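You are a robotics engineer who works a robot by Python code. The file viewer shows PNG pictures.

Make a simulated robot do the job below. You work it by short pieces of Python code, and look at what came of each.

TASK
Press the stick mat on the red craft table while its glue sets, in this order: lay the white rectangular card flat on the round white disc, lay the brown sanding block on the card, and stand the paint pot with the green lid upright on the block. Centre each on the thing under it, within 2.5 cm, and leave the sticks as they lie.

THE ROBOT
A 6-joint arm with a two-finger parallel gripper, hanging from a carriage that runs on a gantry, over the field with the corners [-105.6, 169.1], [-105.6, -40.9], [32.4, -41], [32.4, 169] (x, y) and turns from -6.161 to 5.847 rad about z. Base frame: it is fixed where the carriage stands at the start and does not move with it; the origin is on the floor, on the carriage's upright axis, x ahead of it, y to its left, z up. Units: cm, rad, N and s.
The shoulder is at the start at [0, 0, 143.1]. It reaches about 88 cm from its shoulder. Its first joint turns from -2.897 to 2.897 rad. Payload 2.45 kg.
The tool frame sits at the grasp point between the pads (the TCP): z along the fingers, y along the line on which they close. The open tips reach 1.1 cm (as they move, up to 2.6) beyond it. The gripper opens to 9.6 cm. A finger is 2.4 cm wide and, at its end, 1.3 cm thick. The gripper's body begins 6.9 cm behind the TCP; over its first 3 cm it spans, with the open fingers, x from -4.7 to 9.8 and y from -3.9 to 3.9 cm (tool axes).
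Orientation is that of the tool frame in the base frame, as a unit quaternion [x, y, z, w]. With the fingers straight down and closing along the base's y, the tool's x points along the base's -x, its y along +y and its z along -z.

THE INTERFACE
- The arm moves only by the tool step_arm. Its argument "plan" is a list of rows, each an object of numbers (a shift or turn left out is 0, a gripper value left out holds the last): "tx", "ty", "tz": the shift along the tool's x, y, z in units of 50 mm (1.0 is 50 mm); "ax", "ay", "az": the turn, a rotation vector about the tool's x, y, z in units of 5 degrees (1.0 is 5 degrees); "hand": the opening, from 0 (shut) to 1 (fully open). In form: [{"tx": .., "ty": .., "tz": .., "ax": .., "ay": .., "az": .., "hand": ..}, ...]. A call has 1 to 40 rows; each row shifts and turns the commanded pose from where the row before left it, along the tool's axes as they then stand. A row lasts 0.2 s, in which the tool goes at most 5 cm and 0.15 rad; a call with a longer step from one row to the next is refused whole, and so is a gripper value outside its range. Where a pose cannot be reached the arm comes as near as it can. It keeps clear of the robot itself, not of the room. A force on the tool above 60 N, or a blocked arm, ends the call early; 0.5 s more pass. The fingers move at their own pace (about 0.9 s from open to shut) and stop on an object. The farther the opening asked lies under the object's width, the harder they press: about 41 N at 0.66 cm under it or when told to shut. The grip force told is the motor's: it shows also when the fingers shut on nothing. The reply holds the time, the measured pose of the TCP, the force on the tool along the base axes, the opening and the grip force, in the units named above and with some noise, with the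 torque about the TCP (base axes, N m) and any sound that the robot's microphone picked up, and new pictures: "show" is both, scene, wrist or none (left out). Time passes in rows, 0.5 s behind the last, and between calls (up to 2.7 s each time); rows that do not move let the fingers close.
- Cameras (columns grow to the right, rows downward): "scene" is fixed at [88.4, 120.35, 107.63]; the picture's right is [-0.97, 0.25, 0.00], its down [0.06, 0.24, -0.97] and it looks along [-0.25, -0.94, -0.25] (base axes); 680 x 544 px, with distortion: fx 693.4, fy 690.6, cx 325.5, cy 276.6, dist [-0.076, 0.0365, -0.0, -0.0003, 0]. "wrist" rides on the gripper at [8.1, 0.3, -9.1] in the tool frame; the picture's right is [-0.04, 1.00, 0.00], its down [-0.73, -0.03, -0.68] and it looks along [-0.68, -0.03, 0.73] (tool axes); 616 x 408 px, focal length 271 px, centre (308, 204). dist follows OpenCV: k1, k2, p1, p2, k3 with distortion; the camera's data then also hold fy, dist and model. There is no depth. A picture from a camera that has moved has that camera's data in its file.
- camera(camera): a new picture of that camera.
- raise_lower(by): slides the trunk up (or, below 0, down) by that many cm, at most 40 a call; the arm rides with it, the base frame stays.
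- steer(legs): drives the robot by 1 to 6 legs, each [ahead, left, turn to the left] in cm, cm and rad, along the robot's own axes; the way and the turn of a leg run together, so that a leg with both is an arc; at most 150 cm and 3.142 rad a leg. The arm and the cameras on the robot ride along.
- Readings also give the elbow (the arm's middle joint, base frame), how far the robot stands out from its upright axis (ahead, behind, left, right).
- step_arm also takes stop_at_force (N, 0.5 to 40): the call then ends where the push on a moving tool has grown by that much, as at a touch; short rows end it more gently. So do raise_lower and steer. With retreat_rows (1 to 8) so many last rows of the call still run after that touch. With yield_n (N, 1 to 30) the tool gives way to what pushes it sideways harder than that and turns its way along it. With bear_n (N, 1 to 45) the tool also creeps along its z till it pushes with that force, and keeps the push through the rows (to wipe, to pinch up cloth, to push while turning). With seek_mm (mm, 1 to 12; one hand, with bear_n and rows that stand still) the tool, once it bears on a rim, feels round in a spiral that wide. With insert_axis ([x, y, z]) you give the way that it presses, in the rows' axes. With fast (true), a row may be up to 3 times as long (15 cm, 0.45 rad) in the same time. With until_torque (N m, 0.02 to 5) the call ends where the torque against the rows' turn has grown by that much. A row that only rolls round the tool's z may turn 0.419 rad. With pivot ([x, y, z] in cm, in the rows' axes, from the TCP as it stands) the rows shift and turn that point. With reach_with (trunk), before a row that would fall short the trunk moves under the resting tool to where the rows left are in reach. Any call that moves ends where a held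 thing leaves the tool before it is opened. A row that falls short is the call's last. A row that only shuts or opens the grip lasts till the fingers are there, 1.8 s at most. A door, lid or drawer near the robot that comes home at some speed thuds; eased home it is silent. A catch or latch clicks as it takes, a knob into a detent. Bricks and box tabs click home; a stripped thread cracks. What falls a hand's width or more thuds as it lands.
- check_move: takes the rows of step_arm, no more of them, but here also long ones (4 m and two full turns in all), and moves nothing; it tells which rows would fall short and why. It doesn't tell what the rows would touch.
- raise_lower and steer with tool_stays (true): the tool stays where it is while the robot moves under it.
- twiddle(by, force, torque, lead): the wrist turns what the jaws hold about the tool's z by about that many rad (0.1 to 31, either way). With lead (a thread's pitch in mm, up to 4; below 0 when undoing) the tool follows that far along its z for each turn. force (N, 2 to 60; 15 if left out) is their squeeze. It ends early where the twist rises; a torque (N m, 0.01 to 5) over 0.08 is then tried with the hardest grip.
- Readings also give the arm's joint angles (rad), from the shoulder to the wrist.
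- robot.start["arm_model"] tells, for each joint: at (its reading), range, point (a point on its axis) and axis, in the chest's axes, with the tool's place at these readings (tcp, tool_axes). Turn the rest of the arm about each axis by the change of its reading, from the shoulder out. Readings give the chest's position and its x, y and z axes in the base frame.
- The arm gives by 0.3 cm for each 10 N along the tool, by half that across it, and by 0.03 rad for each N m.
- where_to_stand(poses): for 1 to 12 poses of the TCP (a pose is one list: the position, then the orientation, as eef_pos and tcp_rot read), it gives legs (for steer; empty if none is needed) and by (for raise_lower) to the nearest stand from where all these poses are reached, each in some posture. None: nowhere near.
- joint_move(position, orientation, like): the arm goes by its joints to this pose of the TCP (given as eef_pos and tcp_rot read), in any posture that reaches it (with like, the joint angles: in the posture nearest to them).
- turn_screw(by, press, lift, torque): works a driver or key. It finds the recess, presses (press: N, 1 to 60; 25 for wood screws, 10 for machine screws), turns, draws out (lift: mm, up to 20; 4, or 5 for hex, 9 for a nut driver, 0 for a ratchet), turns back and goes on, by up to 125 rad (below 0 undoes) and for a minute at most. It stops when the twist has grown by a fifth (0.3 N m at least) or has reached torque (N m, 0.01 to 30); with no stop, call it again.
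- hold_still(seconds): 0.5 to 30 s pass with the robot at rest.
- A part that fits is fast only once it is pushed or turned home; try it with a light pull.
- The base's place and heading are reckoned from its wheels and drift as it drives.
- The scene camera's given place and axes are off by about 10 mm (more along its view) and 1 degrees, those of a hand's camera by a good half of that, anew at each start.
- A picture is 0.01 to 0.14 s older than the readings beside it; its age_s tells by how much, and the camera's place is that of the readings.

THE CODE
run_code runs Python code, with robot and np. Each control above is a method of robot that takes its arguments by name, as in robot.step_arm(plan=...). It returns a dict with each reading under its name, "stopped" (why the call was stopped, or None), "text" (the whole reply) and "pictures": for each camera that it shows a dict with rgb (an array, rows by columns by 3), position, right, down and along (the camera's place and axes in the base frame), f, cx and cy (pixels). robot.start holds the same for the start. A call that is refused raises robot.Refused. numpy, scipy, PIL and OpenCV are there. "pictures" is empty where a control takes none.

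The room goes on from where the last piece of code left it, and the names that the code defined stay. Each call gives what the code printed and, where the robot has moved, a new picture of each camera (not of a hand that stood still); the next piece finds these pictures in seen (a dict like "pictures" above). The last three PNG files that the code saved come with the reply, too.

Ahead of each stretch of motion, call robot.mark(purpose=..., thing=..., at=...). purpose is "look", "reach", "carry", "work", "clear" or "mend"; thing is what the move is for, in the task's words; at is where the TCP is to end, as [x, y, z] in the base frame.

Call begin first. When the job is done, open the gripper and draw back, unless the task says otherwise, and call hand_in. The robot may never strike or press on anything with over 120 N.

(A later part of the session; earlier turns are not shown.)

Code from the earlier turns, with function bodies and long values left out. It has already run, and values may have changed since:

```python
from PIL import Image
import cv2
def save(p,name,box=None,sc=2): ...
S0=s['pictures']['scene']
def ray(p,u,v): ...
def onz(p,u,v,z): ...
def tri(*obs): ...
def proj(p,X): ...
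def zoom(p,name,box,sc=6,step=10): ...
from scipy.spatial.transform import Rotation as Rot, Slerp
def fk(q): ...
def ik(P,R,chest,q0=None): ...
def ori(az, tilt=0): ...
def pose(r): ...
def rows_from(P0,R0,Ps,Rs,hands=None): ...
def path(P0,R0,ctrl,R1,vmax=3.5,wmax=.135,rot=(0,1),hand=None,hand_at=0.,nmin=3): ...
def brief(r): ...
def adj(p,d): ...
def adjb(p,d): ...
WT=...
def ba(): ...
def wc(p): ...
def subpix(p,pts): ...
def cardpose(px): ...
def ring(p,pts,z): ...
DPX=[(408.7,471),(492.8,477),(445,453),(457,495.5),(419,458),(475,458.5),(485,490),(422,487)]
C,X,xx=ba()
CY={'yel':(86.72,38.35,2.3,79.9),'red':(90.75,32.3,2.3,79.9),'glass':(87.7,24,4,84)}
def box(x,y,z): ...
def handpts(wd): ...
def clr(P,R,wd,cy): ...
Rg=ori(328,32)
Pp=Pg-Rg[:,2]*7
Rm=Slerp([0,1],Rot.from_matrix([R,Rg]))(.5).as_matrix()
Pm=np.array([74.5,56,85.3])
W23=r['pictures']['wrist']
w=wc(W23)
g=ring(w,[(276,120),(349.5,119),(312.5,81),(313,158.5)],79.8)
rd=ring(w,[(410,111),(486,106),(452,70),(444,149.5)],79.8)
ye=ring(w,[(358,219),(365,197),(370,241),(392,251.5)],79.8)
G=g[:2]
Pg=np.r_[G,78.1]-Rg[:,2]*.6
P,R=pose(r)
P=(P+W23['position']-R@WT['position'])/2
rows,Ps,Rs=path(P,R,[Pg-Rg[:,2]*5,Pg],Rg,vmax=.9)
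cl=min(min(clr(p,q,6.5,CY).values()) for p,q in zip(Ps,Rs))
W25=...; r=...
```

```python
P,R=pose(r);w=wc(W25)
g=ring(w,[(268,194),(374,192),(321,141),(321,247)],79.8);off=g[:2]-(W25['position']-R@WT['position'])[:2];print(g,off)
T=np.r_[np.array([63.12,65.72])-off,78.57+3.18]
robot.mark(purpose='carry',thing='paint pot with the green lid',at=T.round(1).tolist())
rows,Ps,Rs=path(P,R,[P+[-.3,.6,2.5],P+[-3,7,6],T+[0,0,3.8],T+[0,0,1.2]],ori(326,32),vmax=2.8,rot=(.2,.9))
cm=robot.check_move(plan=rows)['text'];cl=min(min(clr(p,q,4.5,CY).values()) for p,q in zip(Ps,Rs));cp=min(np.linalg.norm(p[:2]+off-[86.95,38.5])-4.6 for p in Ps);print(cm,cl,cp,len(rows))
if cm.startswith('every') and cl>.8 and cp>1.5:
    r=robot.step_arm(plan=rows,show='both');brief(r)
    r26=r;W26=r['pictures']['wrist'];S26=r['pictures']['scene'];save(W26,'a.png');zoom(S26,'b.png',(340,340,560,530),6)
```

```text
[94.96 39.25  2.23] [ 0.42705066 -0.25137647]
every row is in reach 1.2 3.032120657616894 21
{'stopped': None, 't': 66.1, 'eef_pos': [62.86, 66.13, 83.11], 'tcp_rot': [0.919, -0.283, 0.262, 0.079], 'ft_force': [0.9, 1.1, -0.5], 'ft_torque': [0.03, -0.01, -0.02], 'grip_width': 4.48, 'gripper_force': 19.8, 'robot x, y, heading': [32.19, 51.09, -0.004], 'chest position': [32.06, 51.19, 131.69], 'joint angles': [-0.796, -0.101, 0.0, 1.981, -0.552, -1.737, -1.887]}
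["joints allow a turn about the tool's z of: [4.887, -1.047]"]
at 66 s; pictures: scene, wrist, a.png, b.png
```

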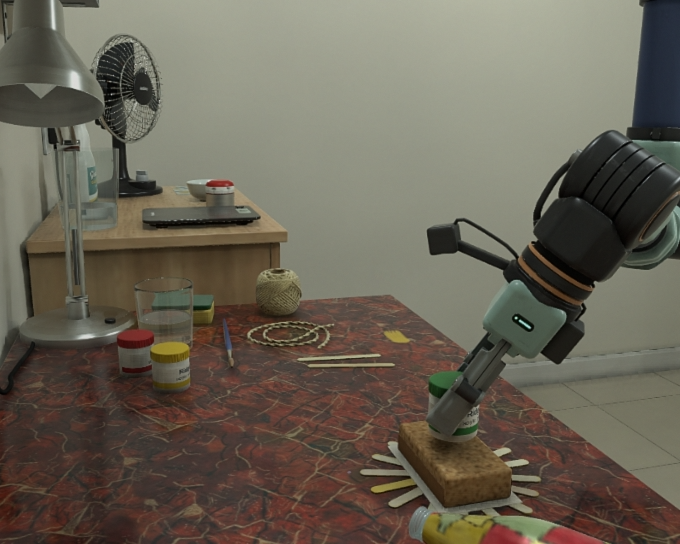

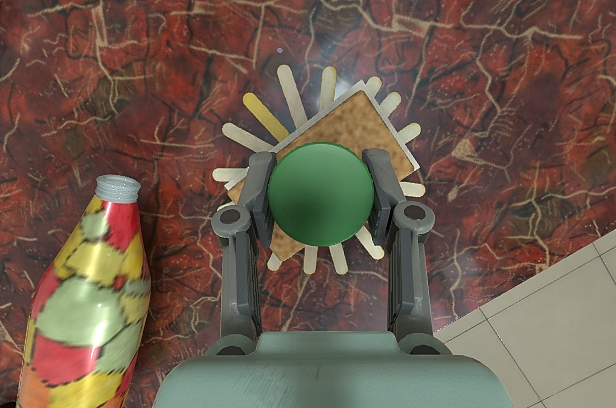

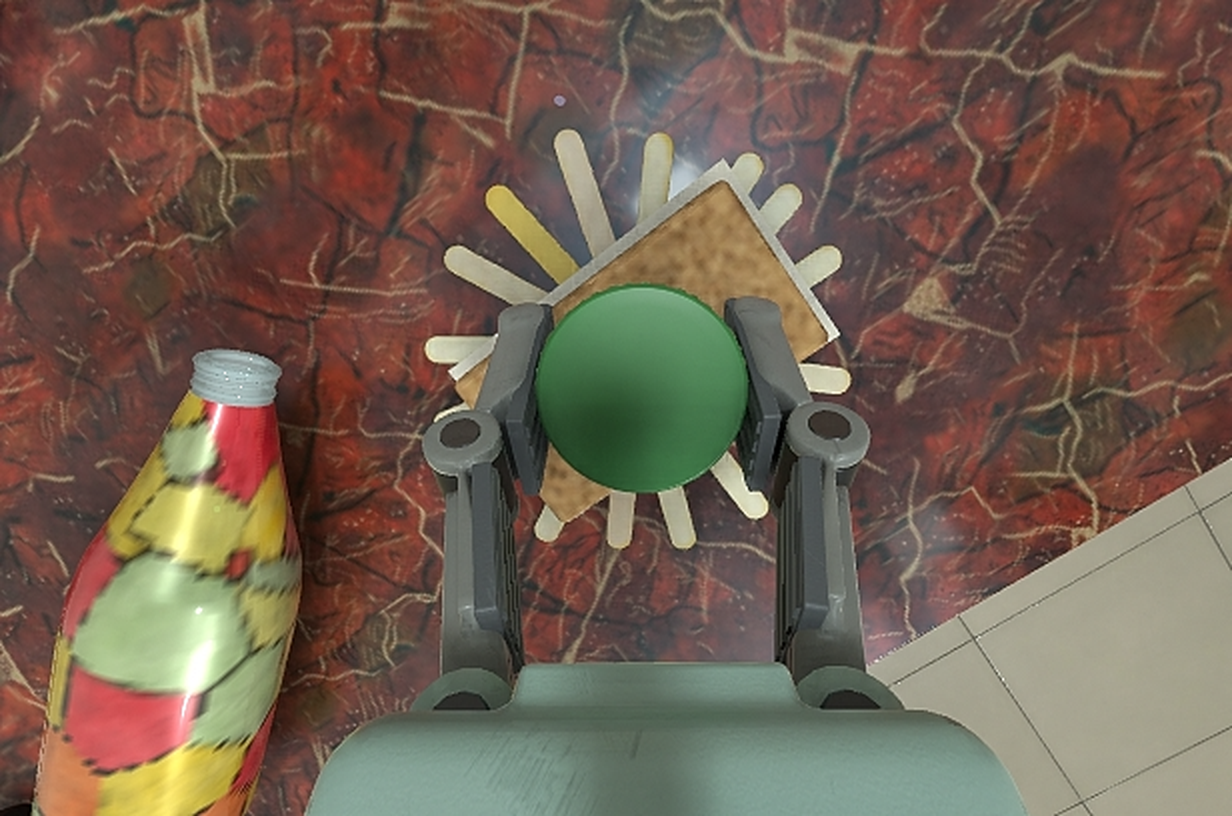

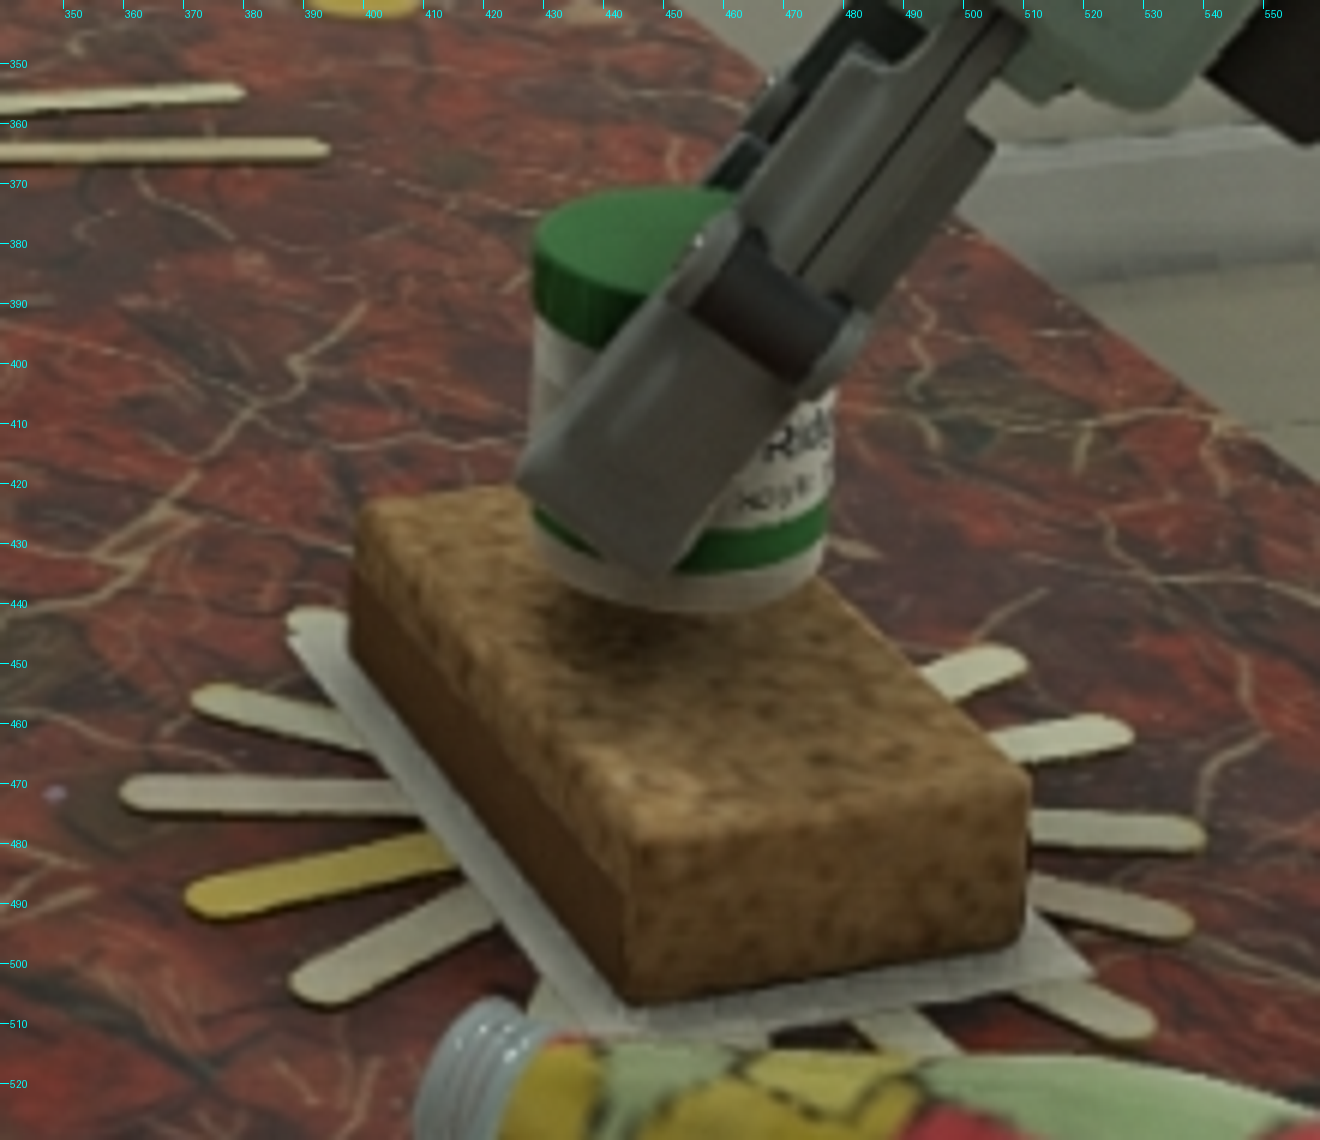

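```python
w=wc(W26);P,R=pose(r)
bq=np.array([onz(w,*q,78.15) for q in [(362.5,89),(416,171),(280,263),(226.5,193)]]);g=ring(w,[(268,194),(374,192),(321,142),(321,246)],P[2]+1.23)
print(bq.round(2),bq.mean(0),g)
d=np.clip(bq.mean(0)[:2]-g[:2],-.4,.4)
Ps=[P+np.r_[d*.5,-.35],P+np.r_[d,-.7]]+[P+np.r_[d,-.7-.125*i] for i in range(1,10)]
r=robot.step_arm(plan=rows_from(P,R,Ps,[R]*len(Ps)),stop_at_force=3,show='both');brief(r)
r27=r;zoom(r['pictures']['scene'],'b.png',(340,340,560,530),6)
```

```text
[[66.19 60.41 78.15]
 [60.1  60.41 78.15]
 [60.14 71.28 78.15]
 [66.12 71.19 78.15]] [63.13450589 65.81948779 78.15      ] [63.24 65.72  2.23]
{'stopped': "stopped in row 7: the force on the tool changed by as much as was asked; the commanded pose now lies on the row's line, as far along as the tool got", 't': 68.0, 'eef_pos': [62.66, 66.1, 81.88], 'tcp_rot': [0.919, -0.283, 0.262, 0.08], 'ft_force': [0.1, 1.1, 0.4], 'ft_torque': [-0.03, 0.02, 0.01], 'grip_width': 4.48, 'gripper_force': 20.1, 'robot x, y, heading': [32.19, 51.09, -0.004], 'chest position': [32.06, 51.2, 131.69], 'joint angles': [-0.801, -0.106, 0.0, 1.95, -0.55, -1.707, -1.862]}
["joints allow a turn about the tool's z of: [4.712, -1.047]", "stopped in row 7: the force on the tool changed by as much as was asked; the commanded pose now lies on the row's line, as far along as the tool got"]
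at 68 s; pictures: scene, wrist, b.png
```

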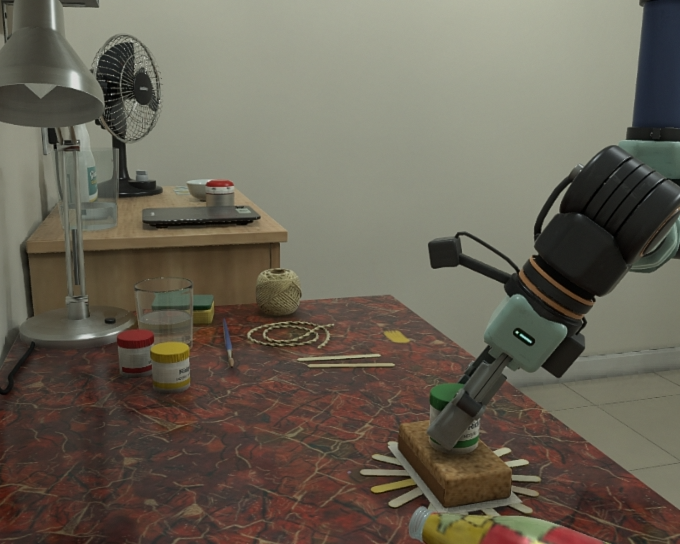

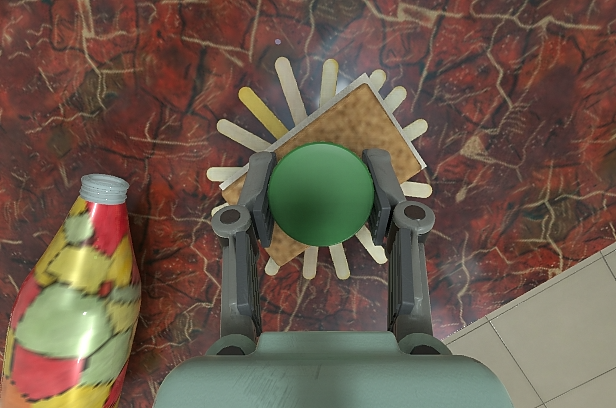

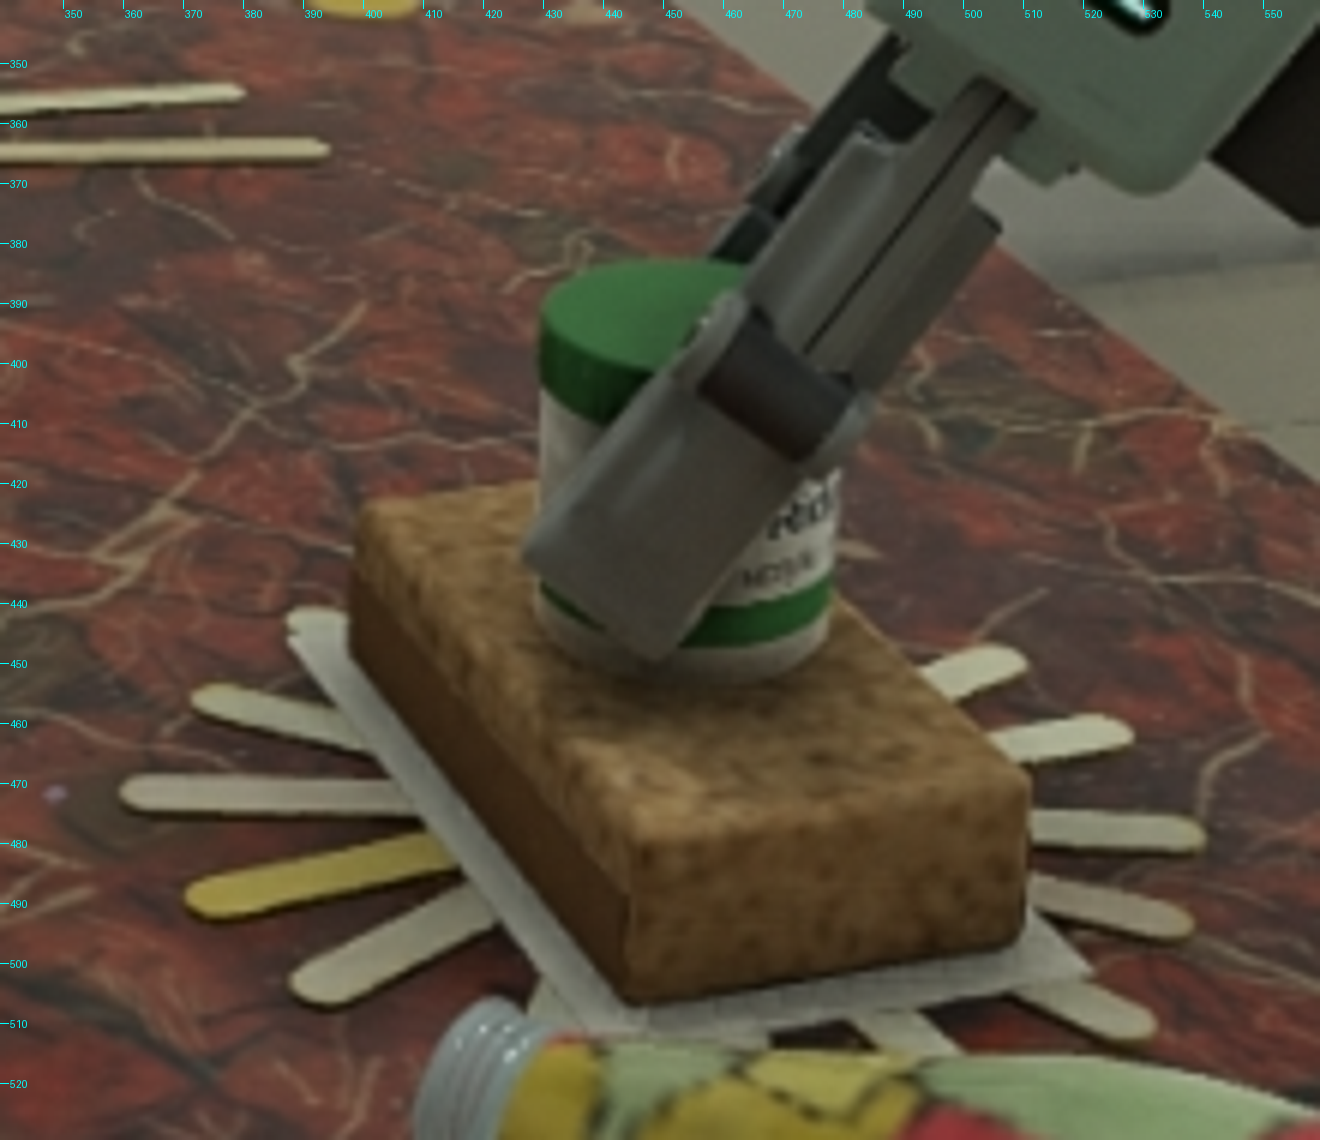

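```python
P,R=pose(r)
E=P-R[:,2]*16
for az,t in [(326,32),(335,42),(345,50)]:
    rows,Ps,Rs=path(P,R,[E],ori(az,t),vmax=2.2,rot=(.35,1))
    cm=robot.check_move(plan=rows)['text'];print(az,t,cm,ik(E,ori(az,t),np.array([32.06,51.2,131.7]),r['joint angles']))
    if cm.startswith('every'):break
if cm.startswith('every'):
    robot.mark(purpose='clear',thing='paint pot with the green lid',at=E.round(1).tolist())
    r=robot.step_arm(plan=[{'hand':1.0}]+rows,show='both');brief(r)
    r28=r;W28=r['pictures']['wrist'];S28=r['pictures']['scene'];zoom(S28,'b.png',(340,340,560,530),6);save(W28,'a.png')
```

```text
326 32 would fall short: row 6, 7, 8, 9 (row 6: joint 5 at its end (1 is at the shoulder); short by 0.7 cm and 0.0 rad; the last pose is in reach with the trunk moved by 10.0 cm; with reach_with the robot looks for a place from which the rows are in reach) (array([-1.08,  0.03,  0.  ,  2.28, -0.73, -2.23, -1.95]), 0.0, [array([34.3, 55.4, 96.4]), array([ 45.9,  77.4, 114.3])])
335 42 would fall short: row 8, 9 (row 8: joint 5 at its end (1 is at the shoulder); short by 1.8 cm and 0.035 rad; the last pose is in reach with the trunk moved by 5.0 cm; with reach_with the robot looks for a place from which the rows are in reach) (array([-1.2 , -0.06, -0.  ,  2.29, -0.87, -2.08, -2.01]), 0.0, [array([32.6, 52.7, 96.1]), array([ 42.2,  77.1, 111.9])])
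345 50 every row is in reach (array([-1.28, -0.17,  0.  ,  2.32, -0.95, -1.91, -2.05]), 0.0, [array([31.4, 48.9, 96.2]), array([ 39.3,  75.2, 109.7])])
{'stopped': None, 't': 71.3, 'eef_pos': [55.71, 70.81, 95.55], 'tcp_rot': [0.898, -0.117, 0.42, 0.054], 'ft_force': [-0.1, 0.5, 0.1], 'ft_torque': [-0.01, 0.01, -0.01], 'grip_width': 9.53, 'gripper_force': 0.0, 'robot x, y, heading': [32.19, 51.09, -0.004], 'chest position': [32.06, 51.18, 131.69], 'joint angles': [-1.285, -0.169, 0.0, 2.316, -0.948, -1.904, -2.049]}
["joints allow a turn about the tool's z of: [5.061, -0.873]"]
at 71 s; pictures: scene, wrist, b.png, a.png
```

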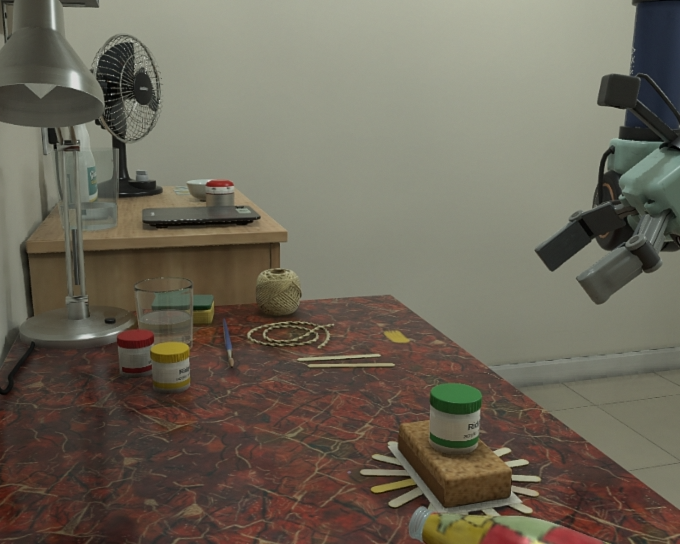

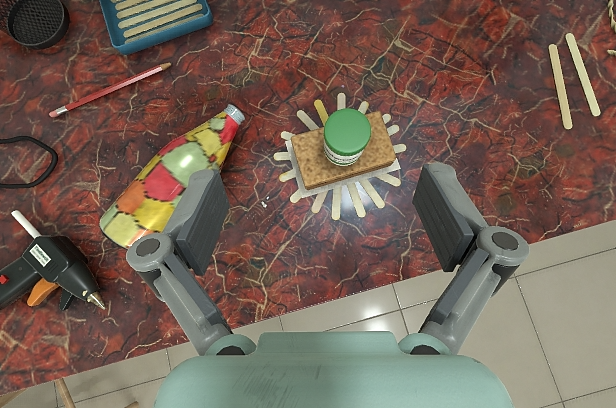

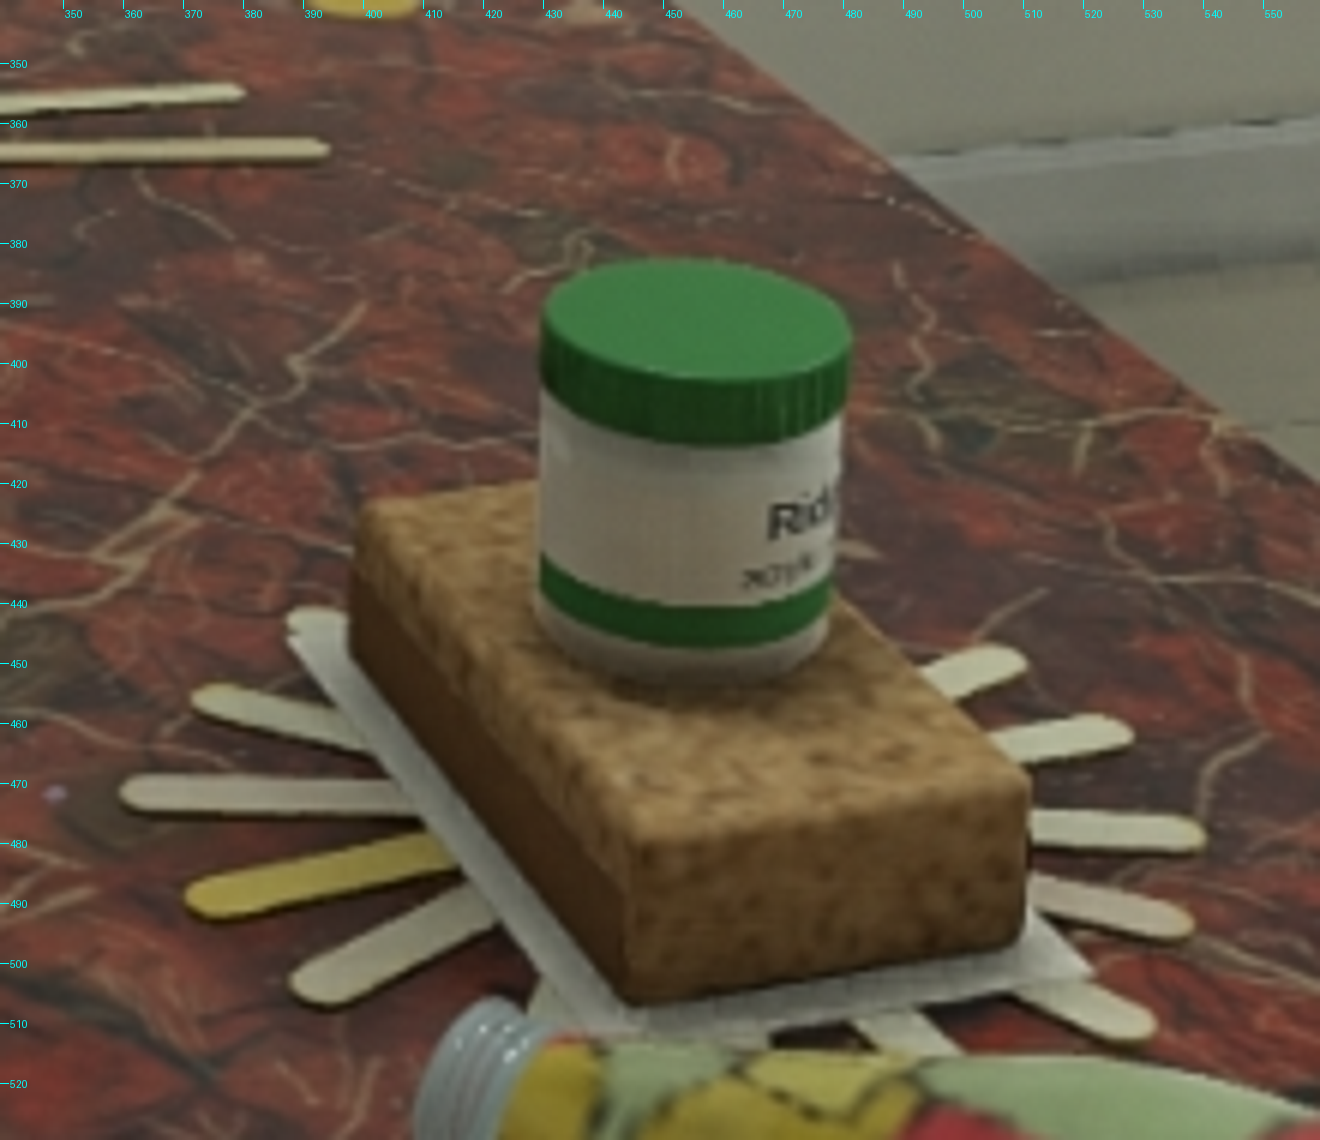

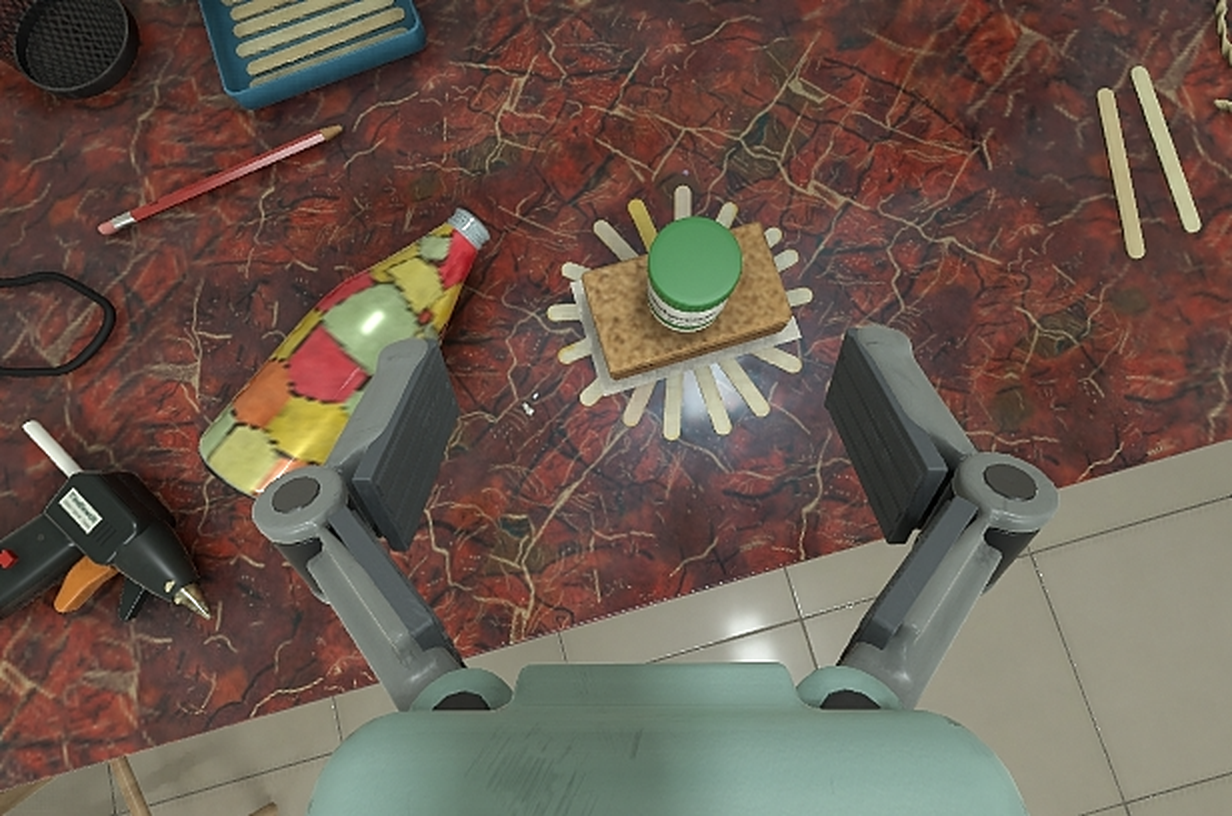

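```python
print('disc',ring(C['S'],DPX,75.26))
print('card',((onz(C['S'],387,445.3,75.3)+onz(C['S'],522.3,502,75.3))/2).round(2))
print('block',((onz(C['S'],398.5,422.5,78.15)+onz(C['S'],511.5,468.5,78.15))/2).round(2))
print('pot',tri((C['S'],455.5,392.5),(wc(W28),347.5,129.5)))
D=np.abs(cv2.GaussianBlur(S28['rgb'].astype(np.float32),(3,3),0)-cv2.GaussianBlur(S0['rgb'].astype(np.float32),(3,3),0))
Image.fromarray(np.clip(D*4,0,255).astype(np.uint8)).save('a.png')
```

```text
disc [63.02 65.97  3.82]
card [63.05 65.79 75.3 ]
block [63.1  65.89 78.15]
pot (array([63.09, 65.86, 83.22]), [0.1, 0.1])
at 71 s; pictures: a.png
```

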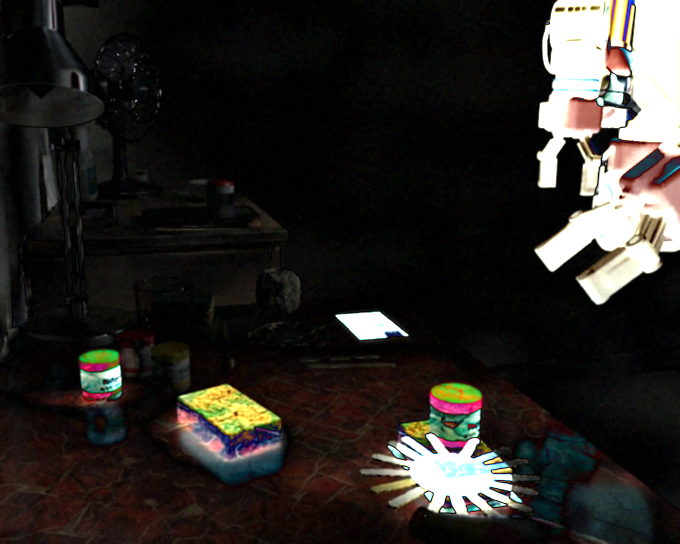

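Request:
hand_in()

```text
Handed in.
```

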